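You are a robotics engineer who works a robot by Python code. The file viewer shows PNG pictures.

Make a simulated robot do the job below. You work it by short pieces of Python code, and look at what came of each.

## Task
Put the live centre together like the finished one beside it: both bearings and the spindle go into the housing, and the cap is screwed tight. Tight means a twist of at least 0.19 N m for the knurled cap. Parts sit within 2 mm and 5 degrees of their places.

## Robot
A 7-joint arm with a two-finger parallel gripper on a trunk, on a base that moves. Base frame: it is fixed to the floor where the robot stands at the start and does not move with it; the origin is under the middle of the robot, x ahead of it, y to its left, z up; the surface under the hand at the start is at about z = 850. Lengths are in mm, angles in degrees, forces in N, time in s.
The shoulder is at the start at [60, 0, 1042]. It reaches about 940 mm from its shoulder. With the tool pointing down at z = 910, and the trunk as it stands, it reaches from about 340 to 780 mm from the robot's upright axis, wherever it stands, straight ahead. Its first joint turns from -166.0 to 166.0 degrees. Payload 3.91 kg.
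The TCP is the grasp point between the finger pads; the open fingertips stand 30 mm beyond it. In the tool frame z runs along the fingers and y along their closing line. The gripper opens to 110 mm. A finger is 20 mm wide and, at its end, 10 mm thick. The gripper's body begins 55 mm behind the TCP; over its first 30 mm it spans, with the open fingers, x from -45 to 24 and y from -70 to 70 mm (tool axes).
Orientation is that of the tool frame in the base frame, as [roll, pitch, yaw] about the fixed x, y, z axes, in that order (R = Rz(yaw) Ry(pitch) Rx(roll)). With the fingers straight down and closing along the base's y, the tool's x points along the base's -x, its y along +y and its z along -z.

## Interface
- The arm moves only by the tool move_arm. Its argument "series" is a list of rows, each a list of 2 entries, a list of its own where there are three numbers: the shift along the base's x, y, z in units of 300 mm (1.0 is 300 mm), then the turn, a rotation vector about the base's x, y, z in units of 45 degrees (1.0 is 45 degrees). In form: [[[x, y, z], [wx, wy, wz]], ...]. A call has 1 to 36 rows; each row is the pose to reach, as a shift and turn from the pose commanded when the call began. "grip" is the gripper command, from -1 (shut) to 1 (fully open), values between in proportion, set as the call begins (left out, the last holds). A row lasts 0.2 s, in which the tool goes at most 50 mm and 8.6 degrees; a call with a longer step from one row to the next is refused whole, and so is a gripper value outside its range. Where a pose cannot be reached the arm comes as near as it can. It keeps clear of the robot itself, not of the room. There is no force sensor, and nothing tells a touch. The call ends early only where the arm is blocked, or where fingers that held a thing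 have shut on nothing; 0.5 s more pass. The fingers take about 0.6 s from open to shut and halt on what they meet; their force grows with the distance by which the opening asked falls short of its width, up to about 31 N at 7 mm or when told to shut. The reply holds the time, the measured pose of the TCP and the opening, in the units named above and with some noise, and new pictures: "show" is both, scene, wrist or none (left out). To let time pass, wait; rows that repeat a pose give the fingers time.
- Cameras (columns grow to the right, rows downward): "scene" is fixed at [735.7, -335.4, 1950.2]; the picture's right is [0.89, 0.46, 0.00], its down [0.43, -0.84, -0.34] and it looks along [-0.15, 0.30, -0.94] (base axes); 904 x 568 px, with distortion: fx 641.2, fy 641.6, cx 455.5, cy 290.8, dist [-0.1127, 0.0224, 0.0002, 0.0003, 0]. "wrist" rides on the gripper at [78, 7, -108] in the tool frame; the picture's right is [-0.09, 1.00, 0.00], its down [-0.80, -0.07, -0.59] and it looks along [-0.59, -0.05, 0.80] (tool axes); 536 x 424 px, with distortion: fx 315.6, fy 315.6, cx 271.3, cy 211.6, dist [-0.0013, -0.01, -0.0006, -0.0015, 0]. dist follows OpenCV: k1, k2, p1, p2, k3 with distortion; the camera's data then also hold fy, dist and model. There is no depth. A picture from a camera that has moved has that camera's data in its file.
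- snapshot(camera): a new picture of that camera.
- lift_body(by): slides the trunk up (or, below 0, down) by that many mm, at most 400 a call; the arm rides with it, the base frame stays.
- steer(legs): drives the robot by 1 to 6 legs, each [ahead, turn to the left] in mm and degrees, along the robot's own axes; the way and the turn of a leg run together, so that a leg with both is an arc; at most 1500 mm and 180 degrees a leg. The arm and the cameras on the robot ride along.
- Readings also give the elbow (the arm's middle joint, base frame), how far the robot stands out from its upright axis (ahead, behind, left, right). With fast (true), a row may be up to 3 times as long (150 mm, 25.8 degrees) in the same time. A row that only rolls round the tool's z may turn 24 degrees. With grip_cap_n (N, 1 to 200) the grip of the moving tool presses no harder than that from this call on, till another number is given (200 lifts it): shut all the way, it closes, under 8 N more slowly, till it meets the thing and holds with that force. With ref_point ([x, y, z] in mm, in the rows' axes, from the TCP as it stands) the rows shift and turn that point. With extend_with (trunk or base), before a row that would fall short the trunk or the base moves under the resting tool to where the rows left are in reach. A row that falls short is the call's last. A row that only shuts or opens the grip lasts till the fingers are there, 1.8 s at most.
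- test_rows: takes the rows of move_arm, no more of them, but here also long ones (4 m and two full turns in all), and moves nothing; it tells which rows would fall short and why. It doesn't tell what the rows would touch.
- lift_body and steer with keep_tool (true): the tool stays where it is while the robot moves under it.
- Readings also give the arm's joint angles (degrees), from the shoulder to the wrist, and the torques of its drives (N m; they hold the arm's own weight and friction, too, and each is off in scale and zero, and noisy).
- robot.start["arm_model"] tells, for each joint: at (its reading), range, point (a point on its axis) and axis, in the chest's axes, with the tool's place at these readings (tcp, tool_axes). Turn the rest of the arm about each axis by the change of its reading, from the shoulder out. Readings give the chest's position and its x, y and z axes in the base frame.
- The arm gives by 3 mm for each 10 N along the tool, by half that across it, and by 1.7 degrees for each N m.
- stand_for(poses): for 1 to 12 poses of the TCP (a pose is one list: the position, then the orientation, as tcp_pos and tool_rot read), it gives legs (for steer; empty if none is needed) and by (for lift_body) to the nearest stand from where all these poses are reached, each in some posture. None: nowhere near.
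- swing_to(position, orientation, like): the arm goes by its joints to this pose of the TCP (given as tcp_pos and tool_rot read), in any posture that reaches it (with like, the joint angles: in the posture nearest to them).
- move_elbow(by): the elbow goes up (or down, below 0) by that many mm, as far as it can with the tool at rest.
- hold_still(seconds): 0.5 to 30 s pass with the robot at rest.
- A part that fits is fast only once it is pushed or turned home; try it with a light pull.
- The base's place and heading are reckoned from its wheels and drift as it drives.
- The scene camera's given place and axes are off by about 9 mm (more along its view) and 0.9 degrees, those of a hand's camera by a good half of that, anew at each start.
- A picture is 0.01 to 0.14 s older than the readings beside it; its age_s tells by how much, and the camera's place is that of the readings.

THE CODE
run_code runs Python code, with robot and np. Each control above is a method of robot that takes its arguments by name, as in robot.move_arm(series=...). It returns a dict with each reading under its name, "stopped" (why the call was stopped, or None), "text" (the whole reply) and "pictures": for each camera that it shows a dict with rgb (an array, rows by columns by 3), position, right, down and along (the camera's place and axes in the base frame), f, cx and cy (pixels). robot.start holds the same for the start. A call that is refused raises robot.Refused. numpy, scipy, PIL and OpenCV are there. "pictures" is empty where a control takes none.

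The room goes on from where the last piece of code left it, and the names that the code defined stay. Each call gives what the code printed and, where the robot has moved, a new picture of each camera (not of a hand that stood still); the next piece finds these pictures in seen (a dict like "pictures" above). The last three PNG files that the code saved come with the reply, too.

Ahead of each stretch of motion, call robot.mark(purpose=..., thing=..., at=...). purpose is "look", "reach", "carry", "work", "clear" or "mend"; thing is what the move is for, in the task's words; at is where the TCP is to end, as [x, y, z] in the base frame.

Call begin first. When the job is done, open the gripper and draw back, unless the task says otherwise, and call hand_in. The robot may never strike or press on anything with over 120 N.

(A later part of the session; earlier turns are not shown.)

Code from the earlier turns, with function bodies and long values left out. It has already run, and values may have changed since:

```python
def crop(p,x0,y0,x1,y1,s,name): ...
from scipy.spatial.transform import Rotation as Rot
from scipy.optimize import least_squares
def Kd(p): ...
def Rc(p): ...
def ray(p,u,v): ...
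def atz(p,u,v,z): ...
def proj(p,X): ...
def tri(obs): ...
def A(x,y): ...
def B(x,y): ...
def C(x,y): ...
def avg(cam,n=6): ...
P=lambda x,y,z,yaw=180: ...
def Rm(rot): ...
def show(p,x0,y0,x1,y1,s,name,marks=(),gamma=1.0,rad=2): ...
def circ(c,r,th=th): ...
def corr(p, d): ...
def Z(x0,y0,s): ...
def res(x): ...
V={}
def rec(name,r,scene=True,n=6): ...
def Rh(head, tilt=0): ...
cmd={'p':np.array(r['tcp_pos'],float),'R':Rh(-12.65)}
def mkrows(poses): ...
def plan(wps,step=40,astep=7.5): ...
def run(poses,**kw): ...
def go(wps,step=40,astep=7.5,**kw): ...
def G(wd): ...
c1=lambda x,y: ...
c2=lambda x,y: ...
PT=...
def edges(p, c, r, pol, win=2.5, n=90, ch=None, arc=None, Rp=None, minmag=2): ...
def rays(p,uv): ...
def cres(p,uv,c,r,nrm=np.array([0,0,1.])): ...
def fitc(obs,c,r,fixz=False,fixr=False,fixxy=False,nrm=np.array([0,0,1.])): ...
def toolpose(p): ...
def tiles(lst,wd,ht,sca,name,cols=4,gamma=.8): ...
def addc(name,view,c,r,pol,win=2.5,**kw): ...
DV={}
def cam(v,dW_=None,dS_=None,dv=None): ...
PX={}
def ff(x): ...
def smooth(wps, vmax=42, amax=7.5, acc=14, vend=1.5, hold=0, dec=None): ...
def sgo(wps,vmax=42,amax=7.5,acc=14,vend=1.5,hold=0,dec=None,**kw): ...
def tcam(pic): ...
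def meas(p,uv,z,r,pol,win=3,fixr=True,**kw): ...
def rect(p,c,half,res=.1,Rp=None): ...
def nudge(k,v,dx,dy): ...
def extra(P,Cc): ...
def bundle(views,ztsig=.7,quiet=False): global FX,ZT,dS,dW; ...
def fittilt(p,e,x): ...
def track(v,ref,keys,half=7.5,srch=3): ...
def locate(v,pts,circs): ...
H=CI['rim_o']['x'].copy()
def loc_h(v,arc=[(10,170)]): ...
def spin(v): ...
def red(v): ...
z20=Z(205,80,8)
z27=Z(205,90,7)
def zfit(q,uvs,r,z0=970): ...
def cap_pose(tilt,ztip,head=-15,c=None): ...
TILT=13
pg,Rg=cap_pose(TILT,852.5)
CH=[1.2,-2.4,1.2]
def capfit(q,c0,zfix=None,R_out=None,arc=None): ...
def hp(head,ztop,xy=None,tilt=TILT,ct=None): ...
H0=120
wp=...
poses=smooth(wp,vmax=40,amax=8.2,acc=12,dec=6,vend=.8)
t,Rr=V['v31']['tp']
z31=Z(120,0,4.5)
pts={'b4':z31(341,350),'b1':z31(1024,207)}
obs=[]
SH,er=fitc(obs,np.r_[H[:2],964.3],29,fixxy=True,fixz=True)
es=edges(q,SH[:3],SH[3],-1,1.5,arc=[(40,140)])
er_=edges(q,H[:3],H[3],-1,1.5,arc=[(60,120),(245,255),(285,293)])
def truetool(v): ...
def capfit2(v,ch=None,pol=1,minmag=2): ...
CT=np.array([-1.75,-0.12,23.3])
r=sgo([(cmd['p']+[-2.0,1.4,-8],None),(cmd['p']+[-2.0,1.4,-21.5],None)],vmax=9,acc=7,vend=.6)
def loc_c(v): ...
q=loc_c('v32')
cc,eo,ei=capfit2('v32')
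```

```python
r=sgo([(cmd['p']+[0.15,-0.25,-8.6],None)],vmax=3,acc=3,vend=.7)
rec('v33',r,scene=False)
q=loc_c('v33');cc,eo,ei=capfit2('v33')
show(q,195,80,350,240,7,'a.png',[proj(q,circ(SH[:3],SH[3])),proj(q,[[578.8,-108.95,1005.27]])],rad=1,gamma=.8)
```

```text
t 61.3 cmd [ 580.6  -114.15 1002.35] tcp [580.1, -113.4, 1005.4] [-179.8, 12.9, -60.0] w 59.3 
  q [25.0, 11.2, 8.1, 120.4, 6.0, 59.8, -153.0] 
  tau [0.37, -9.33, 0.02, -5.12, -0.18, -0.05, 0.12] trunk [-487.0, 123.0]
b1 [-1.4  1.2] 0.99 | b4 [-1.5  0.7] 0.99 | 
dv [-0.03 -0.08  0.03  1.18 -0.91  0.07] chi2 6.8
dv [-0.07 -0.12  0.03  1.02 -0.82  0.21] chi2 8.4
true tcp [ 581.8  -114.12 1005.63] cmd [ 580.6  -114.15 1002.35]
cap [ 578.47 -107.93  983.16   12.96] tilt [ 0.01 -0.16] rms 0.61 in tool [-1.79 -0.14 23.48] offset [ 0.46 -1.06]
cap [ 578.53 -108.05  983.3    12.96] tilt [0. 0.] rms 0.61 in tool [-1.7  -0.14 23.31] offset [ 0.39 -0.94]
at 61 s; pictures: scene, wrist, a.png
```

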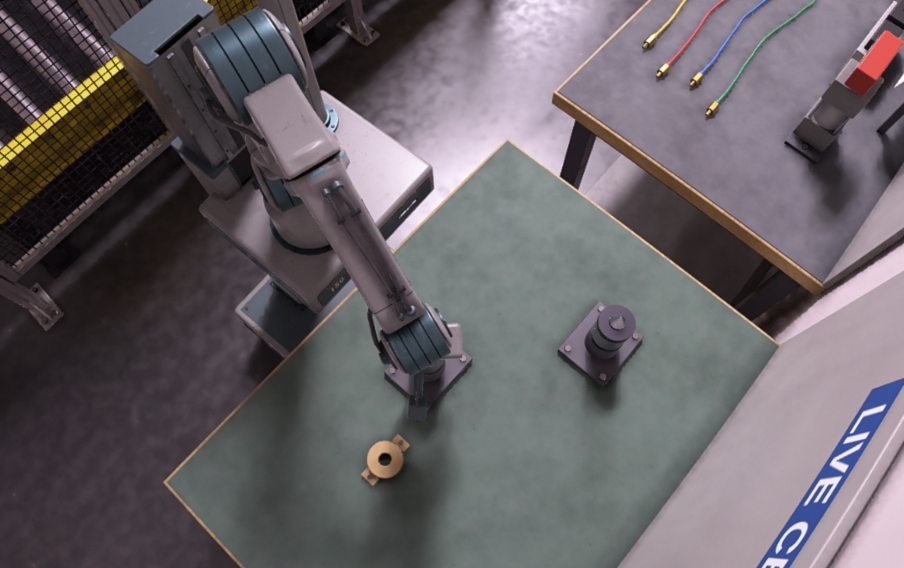

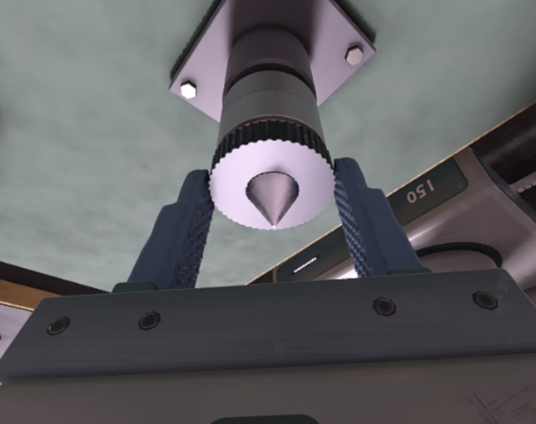

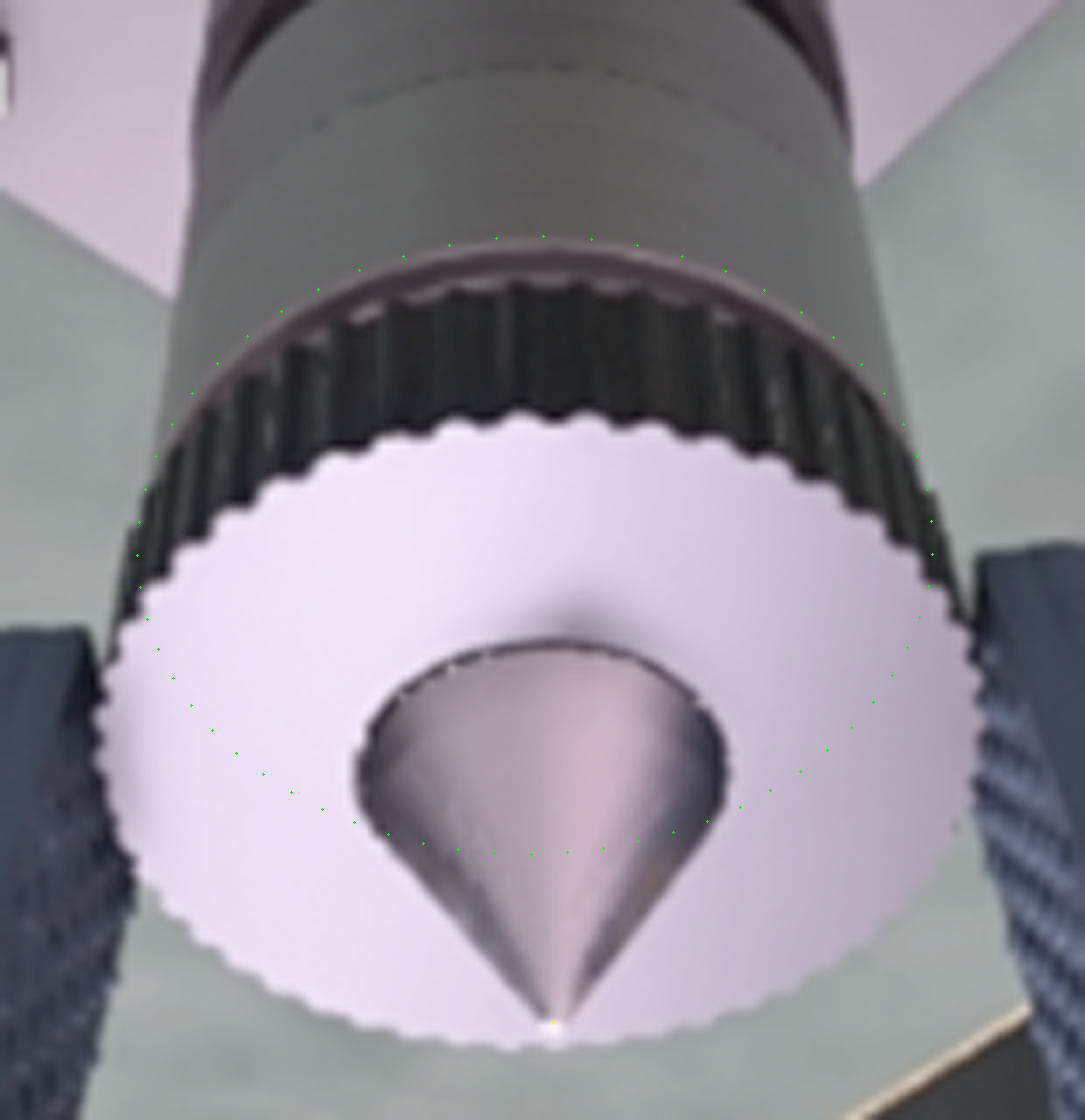

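```python
top0=cmd['p']+cmd['R']@CT;print(top0)
def cone(h0,h1,top_a,top_b,amax=8.2):
    D=abs(h1-h0)
    for n in range(1,60):
        i=np.arange(n);v=np.minimum(np.minimum(3*(i+1),2+3*(n-1-i)),amax)
        if v.sum()>=D:break
    u=np.cumsum(v)/v.sum()
    return [hp(h0+(h1-h0)*a,top_a[2]+(top_b[2]-top_a[2])*a,np.array(top_a[:2])+(np.array(top_b[:2])-top_a[:2])*a) for a in u]
top1=np.array([577.8,-109.1,980.0])
poses=cone(120,-15,top0,top1);print(len(poses))
robot.mark(purpose='work',thing='screw the knurled cap tight',at=poses[-1][0].tolist())
r=run(poses)
rec('v34',r)
pts=track('v34','v9',['b1','b3','b4','h2'])
q=locate('v34',pts,[]);es=edges(q,SH[:3],SH[3],-1,1.5,arc=[(40,140)]);print(len(es));print('true tcp',truetool('v34')[0],'cmd',cmd['p'])
cc,eo,ei=capfit2('v34',ch=CH,minmag=.8)
show(q,195,80,350,250,7,'a.png',[proj(q,circ(SH[:3],SH[3])),proj(q,[[578.8,-108.95,1005.27]]),eo],rad=1,gamma=.7)
```

```text
[ 577.23 -108.08  980.04]
19
t 65.5 cmd [ 571.12 -107.19 1002.31] tcp [573.0, -106.9, 1003.9] [-179.8, 13.4, 165.3] w 59.3 
  q [19.3, -1.7, 3.8, 136.5, 5.6, 32.2, -17.6] 
  tau [1.31, -7.15, -1.42, -3.89, -0.17, 0.68, 0.13] trunk [-487.0, 123.0]
b1 [0.3 0.5] 0.73 | b3 [ 1.  -0.2] 0.42 | b4 [ 1.4 -3. ] 0.64 | h2 [-0.1  1.3] 0.73 | 
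Traceback (most recent call last):
  File "code51", line 16, in <module>
    q=locate('v34',pts,[]);es=edges(q,SH[:3],SH[3],-1,1.5,arc=[(40,140)]);print(len(es));print('true tcp',truetool('v34')[0],'cmd',cmd['p'])
  File "code24", line 17, in locate
    so=least_squares(f,np.zeros(6));DV[v]=so.x;print('dv',so.x,'chi2',round(2*so.cost,1));return cam(v)
  File "code24", line 16, in f
    return np.r_[d/[.1,.1,.1,.7,.7,.7],np.concatenate([(proj(p,PX[k])[0]-uv)/.35 for k,uv in pts.items()]+[cres(p,e,x[:3],x[3])/.3*np.sqrt(4/60) for x,e in circs])]
                                       ~~~~~~~~~~~~~~^^^^^^^^^^^^^^^^^^^^^^^^^^^^^^^^^^^^^^^^^^^^^^^^^^^^^^^^^^^^^^^^^^^^^^^^^^^^^^^^^^^^^^^^^^^^^^^^^^^^^^^^^^^^^^
ValueError: need at least one array to concatenate
at 65 s; pictures: scene, wrist
```

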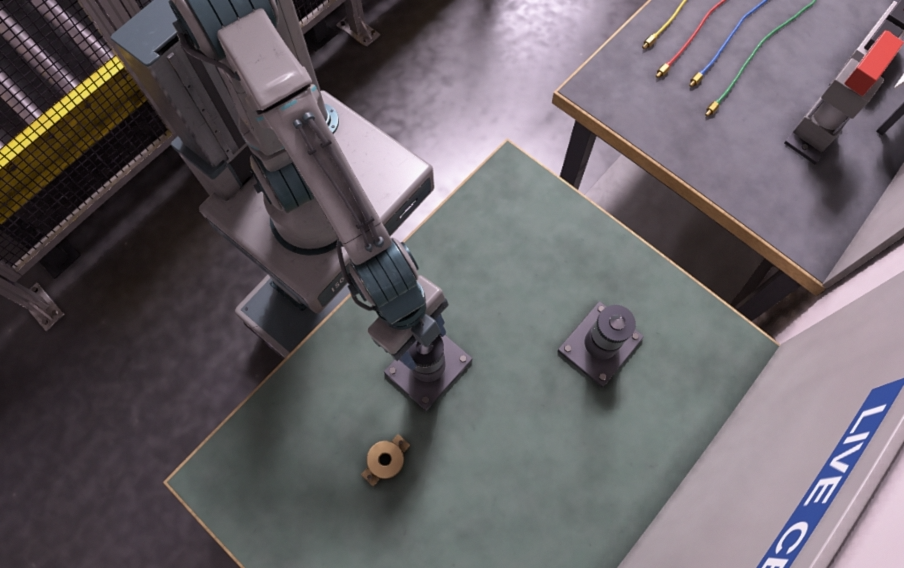

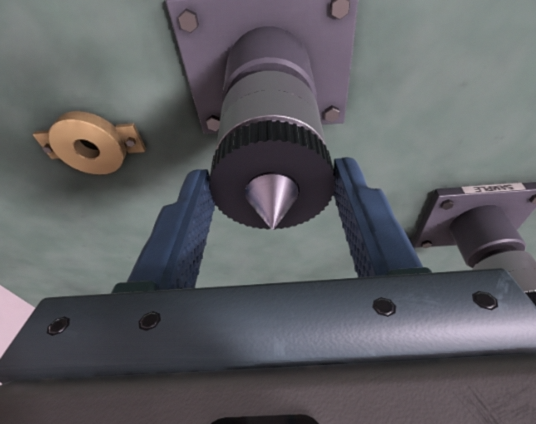

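```python
q=cam('v34')
show(q,160,0,370,245,5,'a.png',[proj(q,circ(SH[:3],SH[3])),proj(q,[[578.8,-108.95,1005.27]]),proj(q,[PX[k] for k in('b1','b2','b3','b4')])],rad=1,gamma=.7)
tiles([(V['v33']['w'],205,100),(V['v34']['w'],205,100)],135,140,6.5,'b.png',cols=2,gamma=.6)
cc,eo,ei=capfit2('v34',ch=CH,minmag=.8)
```

```text
cap [ 581.75 -109.42  980.17   13.53] tilt [-0.06 -0.02] rms 0.78 in tool [-2.32 -0.17 24.46] offset [-2.83  0.44]
cap [ 581.7  -109.41  980.23   13.53] tilt [0. 0.] rms 0.78 in tool [-2.28 -0.16 24.39] offset [-2.78  0.42]
at 65 s; pictures: a.png, b.png
```

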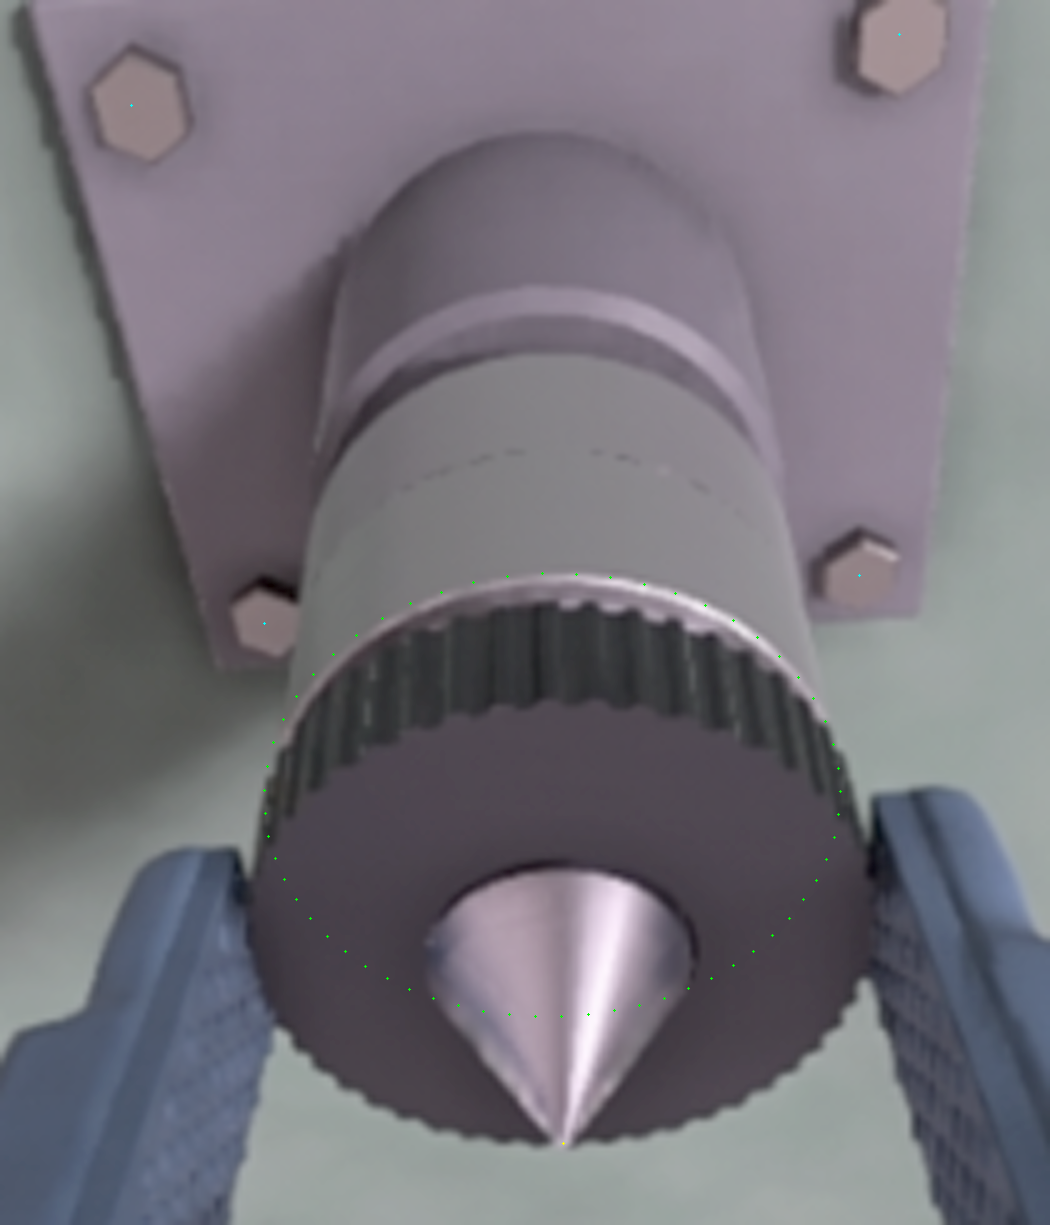

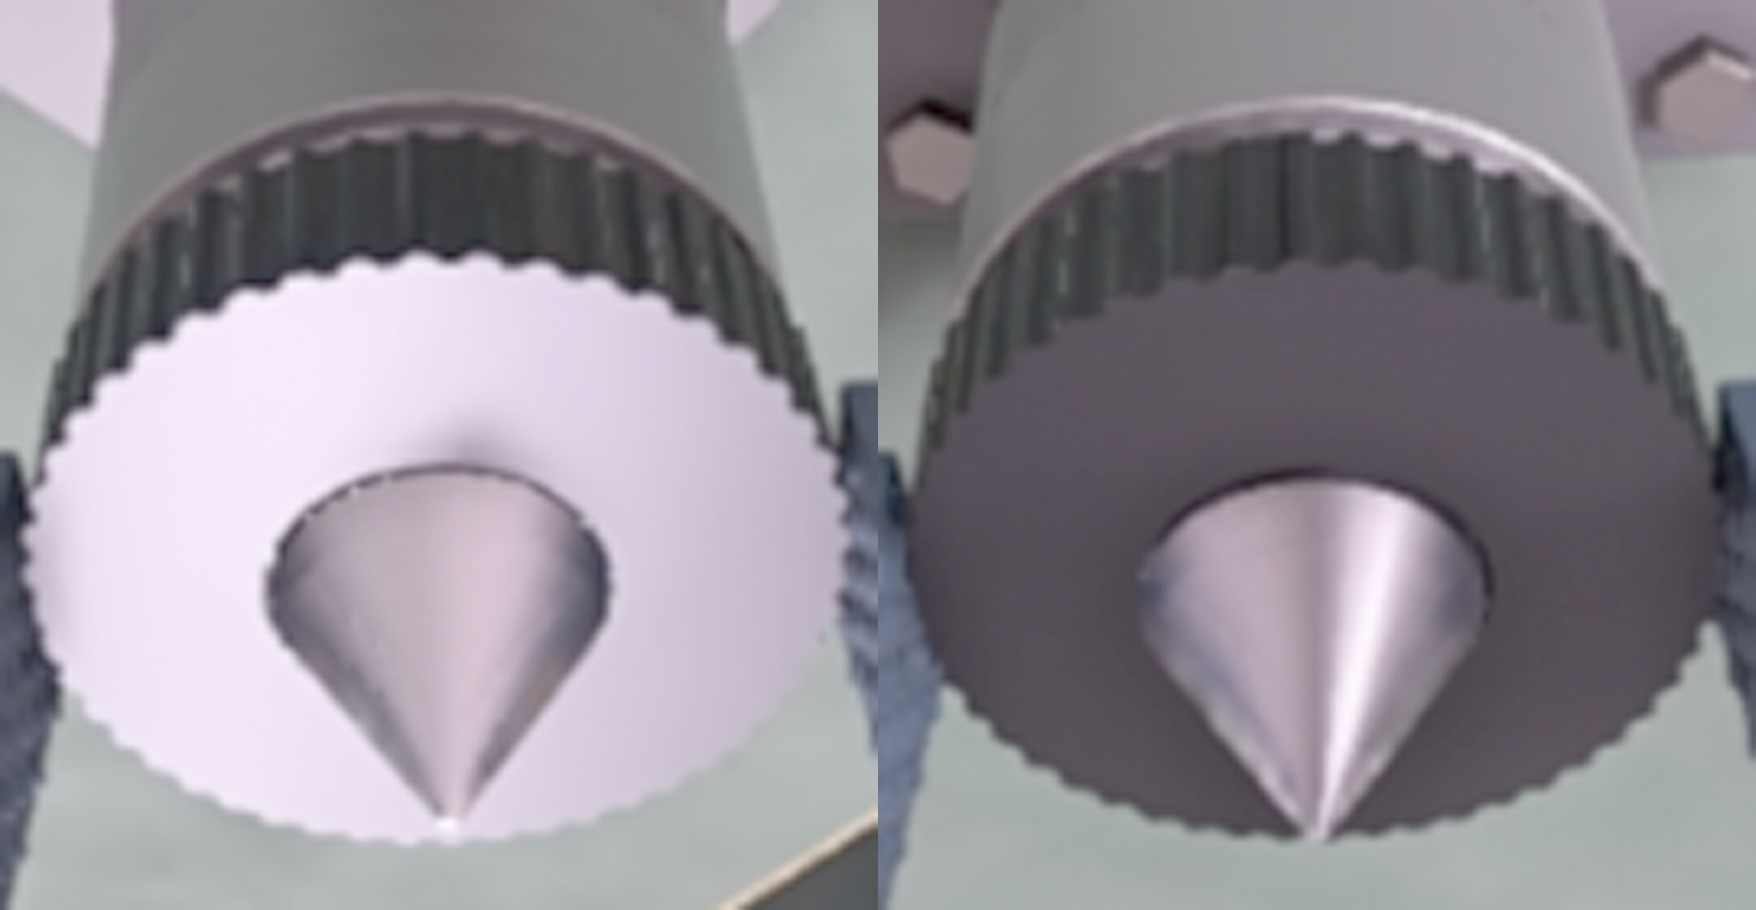

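```python
top2=np.array([577.6,-108.6,979.0])
poses=cone(-15,-187,top1+[.2,0,0],top2);print(len(poses),robot.test_rows(series=mkrows(poses))['text'])
robot.mark(purpose='work',thing='screw the knurled cap tight',at=poses[-1][0].tolist())
r=run(poses)
rec('v35',r)
q=cam('v35');print(V['v34']['tp'][0],V['v35']['tp'][0])
tiles([(V['v33']['w'],205,100),(V['v35']['w'],205,100)],135,140,6.5,'b.png',cols=2,gamma=.6)
```

```text
24 every row is in reach
t 70.5 cmd [ 584.48 -109.57 1001.31] tcp [584.0, -108.9, 1003.3] [-179.9, 13.1, -6.8] w 59.3 
  q [10.8, 12.0, -0.3, 119.4, -4.1, 61.2, 165.6] 
  tau [-0.59, -10.24, 0.3, -5.71, 0.39, -0.4, 0.07] trunk [-487.0, 123.0]
[ 574.17 -107.17 1003.44] [ 583.32 -108.76 1002.41]
at 70 s; pictures: scene, wrist, b.png
```

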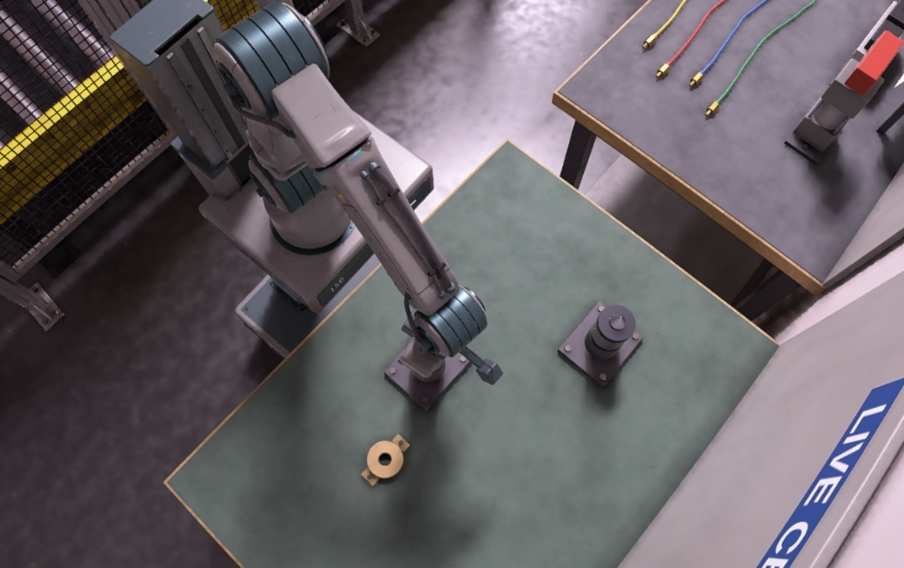

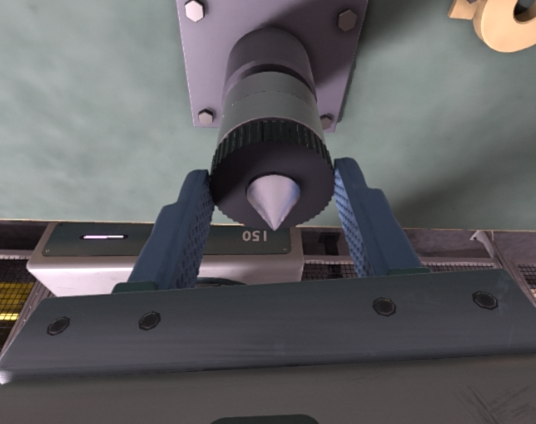

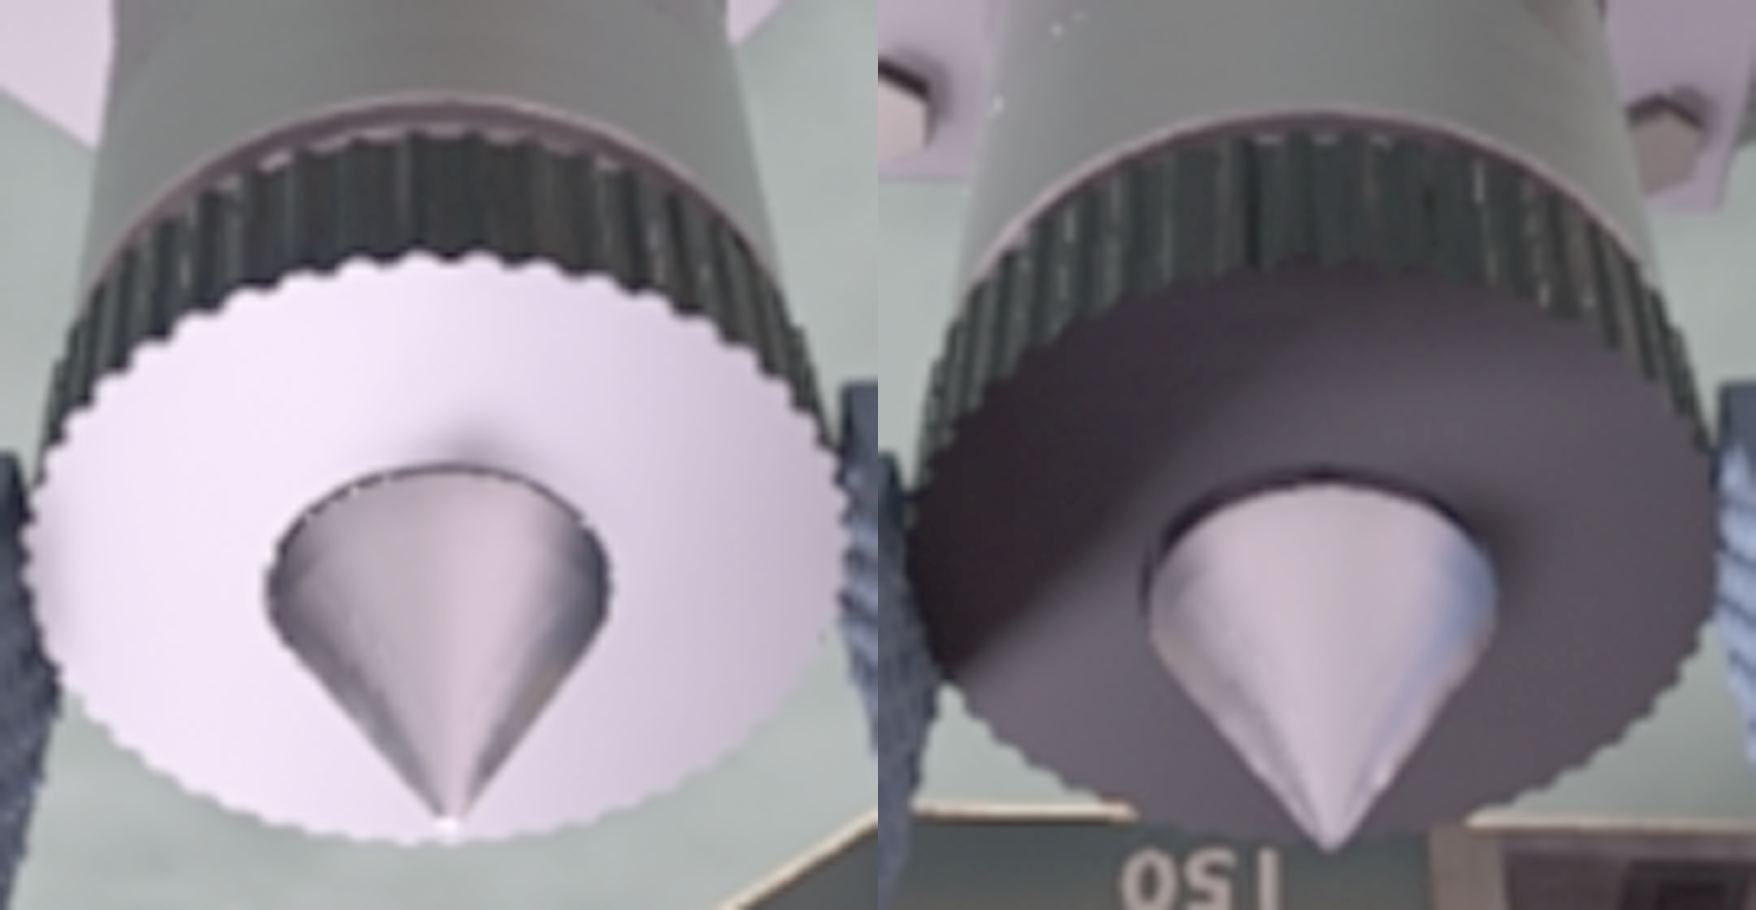

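```python
XY=np.array([577.9,-109.0])
def roll(h0,h1,p_a,p_b=None,amax=23,a0=8,a1=4,da=8):
    p_b=p_a if p_b is None else p_b;D=abs(h1-h0)
    for n in range(1,60):
        i=np.arange(n);v=np.minimum(np.minimum(a0+da*i,a1+da*(n-1-i)),amax)
        if v.sum()>=D:break
    u=np.cumsum(v)/v.sum()
    return [(np.array(p_a)+(np.array(p_b)-p_a)*a,Rh(h0+(h1-h0)*a)) for a in u]
pv=np.r_[XY,1000.3]
robot.mark(purpose='reach',thing='knurled cap (new grip for the next turn)',at=pv.tolist())
pa=cmd['p']+[0,0,1]
poses=[(pa,cmd['R']),(pa,cmd['R']),(pa+(pv-pa)*.25,Rh(-185,9.75)),(pa+(pv-pa)*.63,Rh(-180,4.8)),(pv,Rh(-173,0))]+roll(-173,132,pv,a0=15)
print(len(poses),robot.test_rows(series=mkrows(poses))['text'])
r=run(poses,grip=G(76))
rec('v36',r)
q=cam('v36');print(V['v36']['tp'][0])
pts=track('v36','v31',['b1','b4'],half=6.5)
if pts:q=locate('v36',pts,[])
print(truetool('v36')[0])
show(q,170,20,380,260,5,'a.png',[proj(q,circ(SH[:3],SH[3])),proj(q,circ(np.r_[H[:2],981.5],30)),proj(q,[PX[k] for k in('b1','b2','b3','b4')]+[[578.8,-108.95,1005.27]])],rad=1,gamma=.7)
```

```text
21 would fall short: row 14, 15, 16, 17, 18 (row 14: joint 6, 7 at its end (1 is at the shoulder); short by 1.0 mm and 74.0 degrees; another posture of the arm reaches the last pose; with extend_with the robot looks for a place from which the rows are in reach)
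t 75.3 cmd [ 577.9 -109.  1000.3] tcp [579.6, -108.1, 999.8] [179.9, 0.1, -47.8] w 76.2 
  q [29.9, 5.6, 17.4, 127.8, -2.3, 47.0, -155.9] 
  tau [0.52, -10.41, 0.23, -6.09, -0.01, -0.08, 0.04] trunk [-487.0, 123.0]
[ 578.53 -106.81 1000.59]
b1 [-0.4  2. ] 0.94 | b4 [-0.9  1.5] 0.99 | 
dv [-0.08 -0.03  0.01  0.63 -1.59  0.38] chi2 9.2
[ 579.16 -108.4  1000.97]
at 75 s; pictures: scene, wrist, a.png
```

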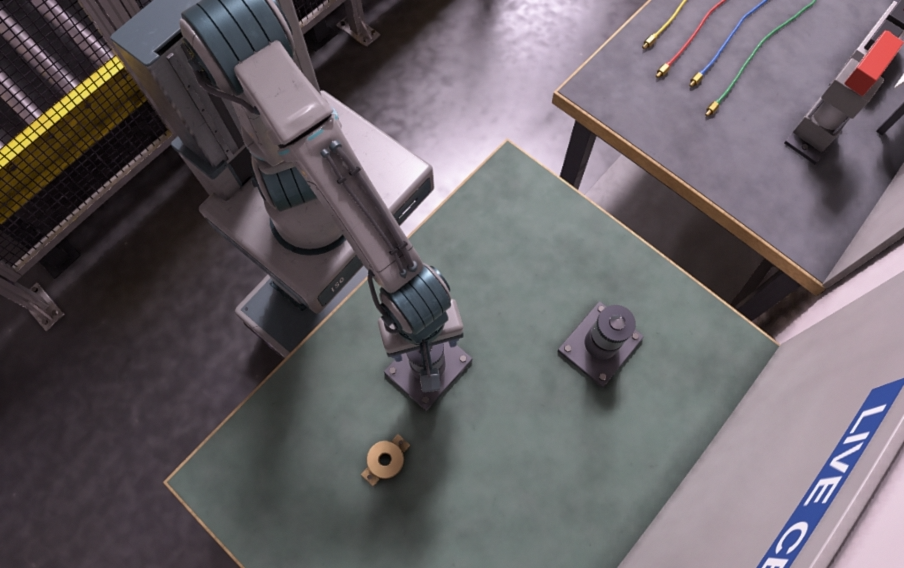

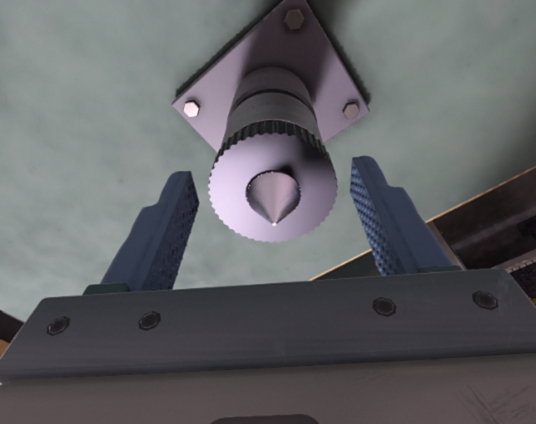

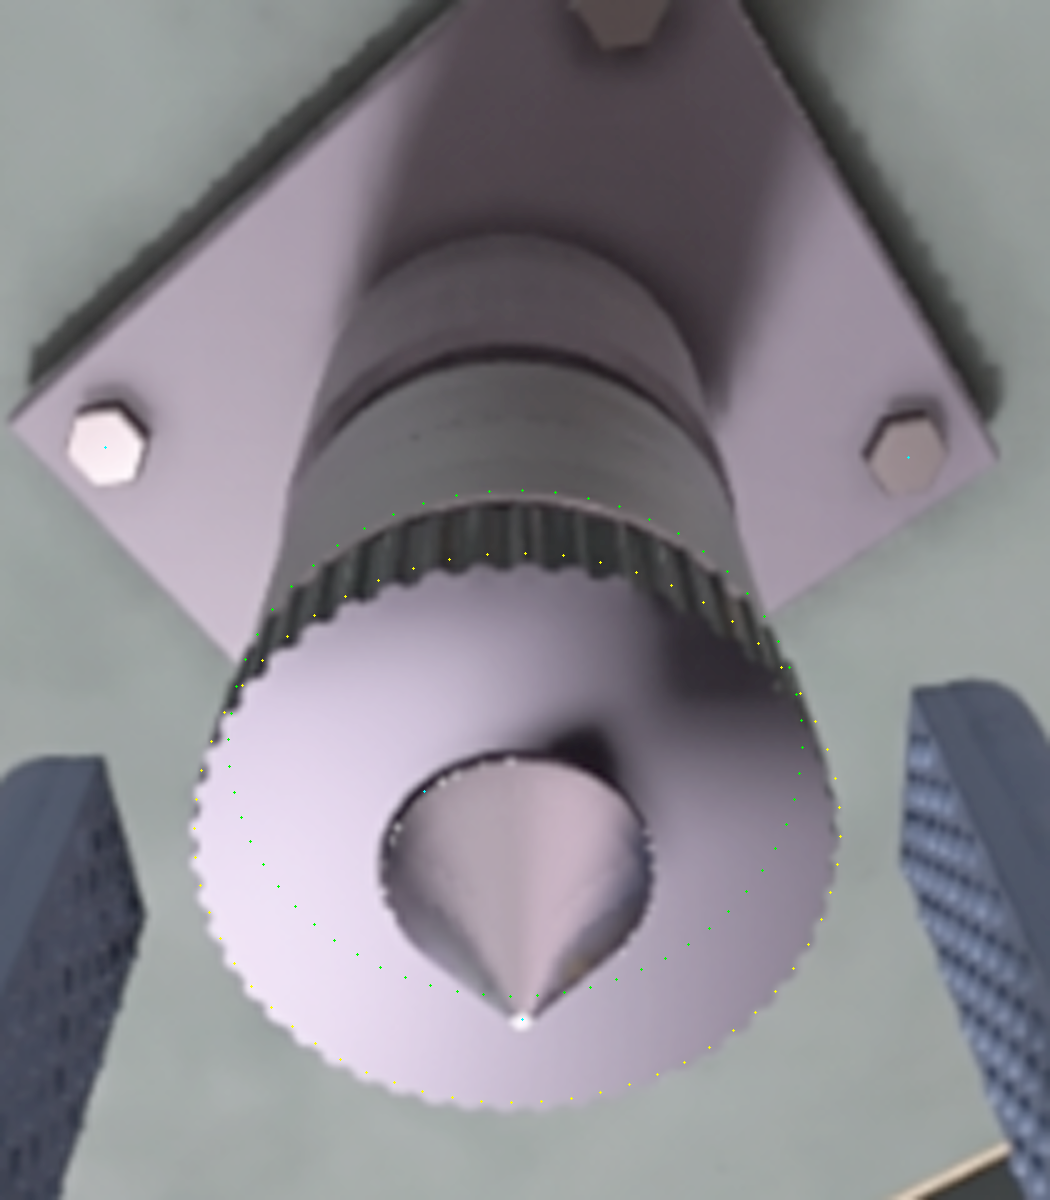

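```python
def mkrows(poses):
    out=[];prev=np.zeros(3)
    for p,R in poses:
        rv=Rot.from_matrix(R@cmd['R'].T).as_rotvec(degrees=True);a=np.linalg.norm(rv)
        if a>1e-6:
            alt=rv-360*rv/a
            if np.linalg.norm(alt-prev)<np.linalg.norm(rv-prev):rv=alt
        prev=rv;out.append([((np.array(p)-cmd['p'])/300).tolist(),(rv/45).tolist()])
    return out
PX['stip']=np.array([578.8,-108.95,1005.27])
z36=Z(170,20,5);z34=Z(160,0,5)
def capz(v,pts,zg,ch=None,minmag=2,arc=None):
    q=locate(v,pts,[]);es=edges(q,SH[:3],SH[3],-1,1.5,arc=[(50,130)]);q=locate(v,pts,[(SH,es)])
    c=np.r_[H[:2],zg]
    for wn in(3.5,2):
        eo=edges(q,c,30,-1,wn,ch=ch,n=360,minmag=minmag,arc=arc)
        x,er=fitc([(q,eo)],c,30,fixr=True);c=x[:3]
    x2,er2=fitc([(q,eo)],np.r_[H[:2],zg],30,fixxy=True)
    print(v,'free',x,er,'on axis',x2,er2,'tilt',fittilt(q,eo,x)[1],'tcp',truetool(v)[0]);return q,eo
q,eo=capz('v36',{'b4':z36(106,446),'b1':z36(907,454),'stip':z36(521,1021)},982,ch=CH,minmag=.8)
capz('v34',{'b1':z34(139,108),'b3':z34(901,37),'b4':z34(858,573),'b2':z34(266,622),'stip':z34(562,1145)},982,ch=CH,minmag=.8)
capz('v33',{**track('v33','v31',['b1','b4']),'stip':Z(195,80,7)(551,1030)},983,ch=CH,minmag=.8)
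for v in('v33','v34'):
    t,Rr=truetool(v);print(v,t+Rr@CT)
show(q,200,105,345,250,8,'a.png',[eo],rad=1,gamma=.7)
```

```text
dv [-0.01  0.01 -0.02  0.45 -1.41 -0.03] chi2 7.5
dv [ 0.01  0.03 -0.02  0.56 -1.59  0.15] chi2 9.2
v36 free [ 578.37 -107.84  981.1    30.  ] 0.52 on axis [ 578.92 -108.99  983.01   29.54] 0.66 tilt [-0.02  0.15] tcp [ 579.09 -108.4  1000.74]
dv [-0.12 -0.05  0.02 -0.6   0.14  0.44] chi2 14.0
dv [-0.1   0.01  0.02 -0.41  0.05  0.39] chi2 16.7
v34 free [ 581.3  -109.43  980.6    30.  ] 0.67 on axis [ 578.92 -108.99  982.95   29.36] 0.83 tilt [-0.14  0.06] tcp [ 573.76 -107.12 1003.83]
b1 [-0.1  0.3] 0.99 | b4 [-0.2 -0.1] 0.99 | 
dv [ 0.01 -0.1   0.03  1.05 -1.03 -0.17] chi2 8.3
dv [-0.05 -0.13  0.04  0.88 -0.7  -0.31] chi2 11.7
v33 free [ 578.51 -108.02  982.92   30.  ] 0.46 on axis [ 578.92 -108.99  983.96   29.71] 0.46 tilt [ 0.03 -0.17] tcp [ 581.66 -114.   1005.11]
v33 [ 578.35 -107.89  982.81]
v34 [ 580.56 -109.15  981.56]
at 75 s; pictures: a.png
```

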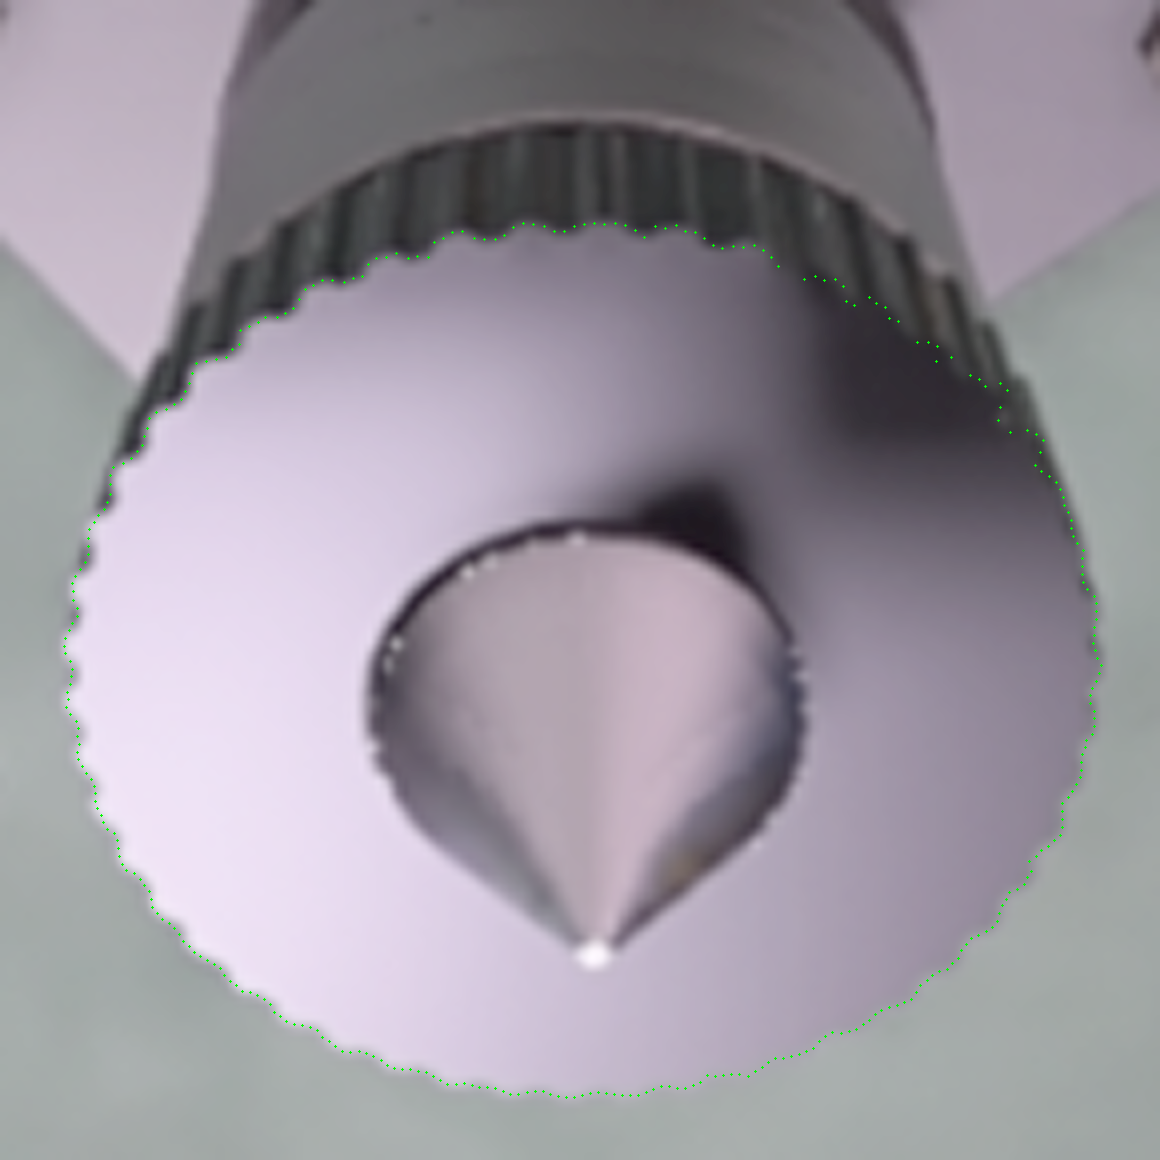

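```python
r=run([(cmd['p'],cmd['R'])],grip=-1,grip_cap_n=18)
rec('v37',r,scene=False)
robot.mark(purpose='work',thing='screw the knurled cap tight',at=[*XY,998.5])
p_a=np.r_[XY+[0,-.2],999.7]
poses=[(p_a,Rh(126))]+roll(126,-30,p_a,p_a-[0,0,.7],a0=14,amax=22)
try:
    r=run(poses)
except robot.Refused as ex:
    print('refused',ex)
else:
    rec('v38',r,scene=False)
    if abs(r['joint torques'][6])<.2:
        r=run(roll(-30,-188,cmd['p'],cmd['p']-[0,0,.7],amax=22));rec('v39',r)
        tiles([(V[k]['w'],205,100) for k in('v37','v38','v39')],135,150,4.5,'b.png',cols=3,gamma=.6)
```

```text
t 76.4 cmd [ 577.9 -109.  1000.3] tcp [579.3, -108.2, 999.7] [179.9, 0.1, -48.0] w 59.1 
  q [29.9, 5.6, 17.4, 127.9, -2.4, 47.0, -155.6] 
  tau [0.25, -9.88, 0.2, -6.43, 0.24, 0.11, 0.05] trunk [-487.0, 123.0]
t 78.8 cmd [ 577.9 -109.2  999. ] tcp [578.7, -108.9, 999.2] [179.9, 0.0, 150.2] w 59.1 
  q [17.6, 5.4, 4.2, 128.0, -0.4, 46.5, 4.1] 
  tau [0.89, -9.8, -1.13, -6.4, -0.11, -0.62, 0.12] trunk [-487.0, 123.0]
t 81.2 cmd [ 577.9 -109.2  998.3] tcp [578.5, -108.3, 998.4] [180.0, 0.2, -8.0] w 59.1 
  q [5.8, 5.6, -8.0, 127.9, 0.9, 46.7, 161.0] 
  tau [1.12, -10.5, -0.85, -6.91, 0.05, -0.45, 0.13] trunk [-487.0, 123.0]
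at 81 s; pictures: scene, wrist, b.png
```

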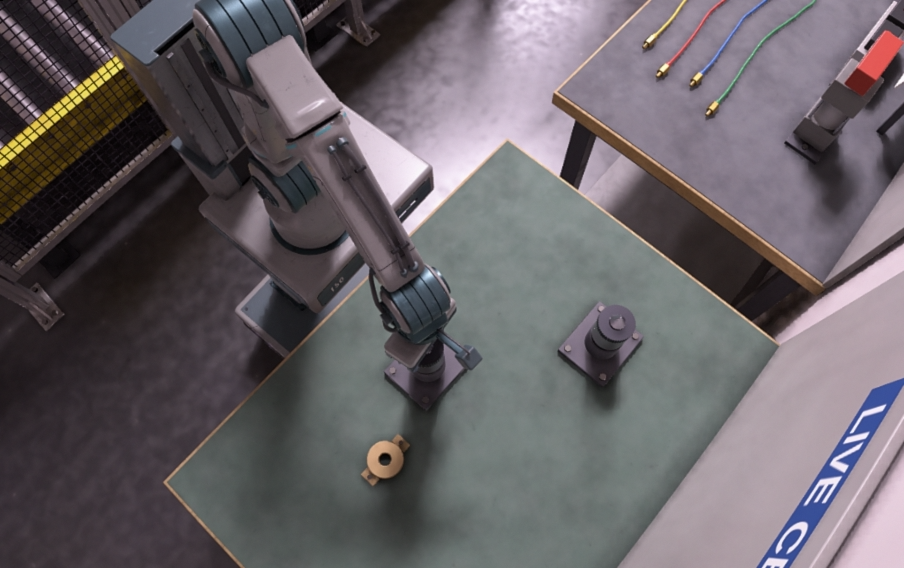

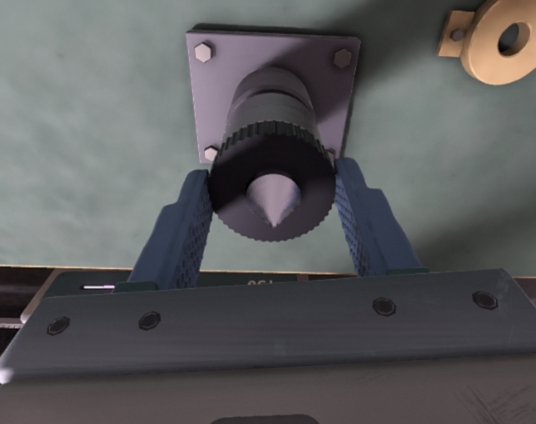

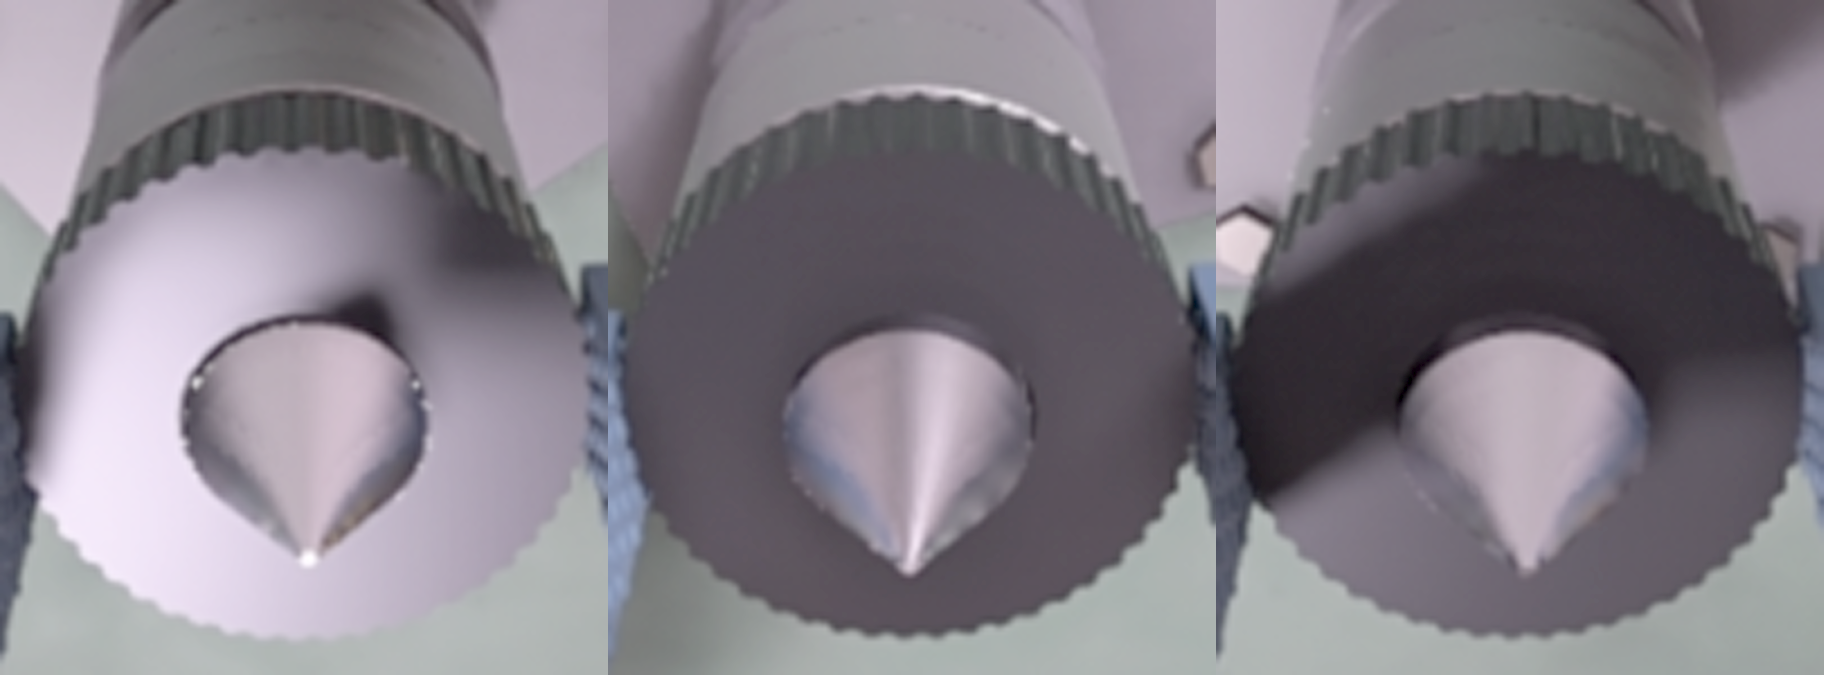

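```python
XY=np.array([577.65,-109.0])
def regrip(h_from,z,name,h_to=132):
    pv=np.r_[XY,z]
    robot.mark(purpose='reach',thing='knurled cap (new grip for the next turn)',at=pv.tolist())
    poses=[(pv,cmd['R']),(pv,cmd['R'])]+roll(h_from,h_to,pv)
    tr=robot.test_rows(series=mkrows(poses))['text'];print(tr)
    assert tr.startswith('every')
    r=run(poses,grip=G(72));assert r['stopped'] is None
    r=run([(cmd['p'],cmd['R'])],grip=-1);rec(name,r,scene=False)
    robot.mark(purpose='work',thing='screw the knurled cap tight',at=(pv-[0,0,1.5]).tolist())
regrip(-188,999.0,'v40')
names=['v40'];HD=132
for h1,dz,nm in((-30,1.2,'v41'),(-188,.8,'v42')):
    r=run(roll(HD,h1,cmd['p'],cmd['p']-[0,0,dz],amax=22));HD=h1;rec(nm,r);names.append(nm)
    if r['stopped'] or abs(r['joint torques'][6])>.22:break
tiles([(V[k]['w'],205,100) for k in names],135,150,4.5,'b.png',cols=3,gamma=.6)
```

```text
every row is in reach
t 85.6 cmd [ 577.65 -109.    999.  ] tcp [577.6, -110.0, 999.7] [179.9, -0.1, -47.8] w 71.8 
  q [30.7, 5.5, 18.1, 128.0, -2.4, 46.7, -155.8] 
  tau [0.86, -9.38, 0.16, -6.4, 0.07, 0.0, 0.04] trunk [-487.0, 123.0]
t 86.3 cmd [ 577.65 -109.    999.  ] tcp [577.6, -110.1, 999.5] [180.0, -0.1, -47.8] w 59.0 
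  q [30.7, 5.5, 18.1, 128.0, -2.4, 46.7, -155.8] 
  tau [0.3, -9.82, 0.2, -6.2, 0.08, -0.02, 0.08] trunk [-487.0, 123.0]
t 88.7 cmd [ 577.65 -109.    997.8 ] tcp [578.8, -107.4, 999.0] [179.9, 0.1, 149.9] w 59.0 
  q [18.3, 5.2, 5.0, 128.2, -0.5, 46.3, 4.5] 
  tau [0.69, -8.85, -0.69, -4.62, 0.08, 0.71, 0.09] trunk [-487.0, 123.0]
t 91.0 cmd [ 577.65 -109.    997.  ] tcp [579.1, -108.7, 998.2] [179.9, -0.3, -8.3] w 59.0 
  q [6.6, 5.3, -7.2, 128.3, 1.0, 46.1, 161.2] 
  tau [0.54, -9.34, -1.05, -4.32, -0.11, 0.37, 0.09] trunk [-487.0, 123.0]
at 91 s; pictures: scene, wrist, b.png
```

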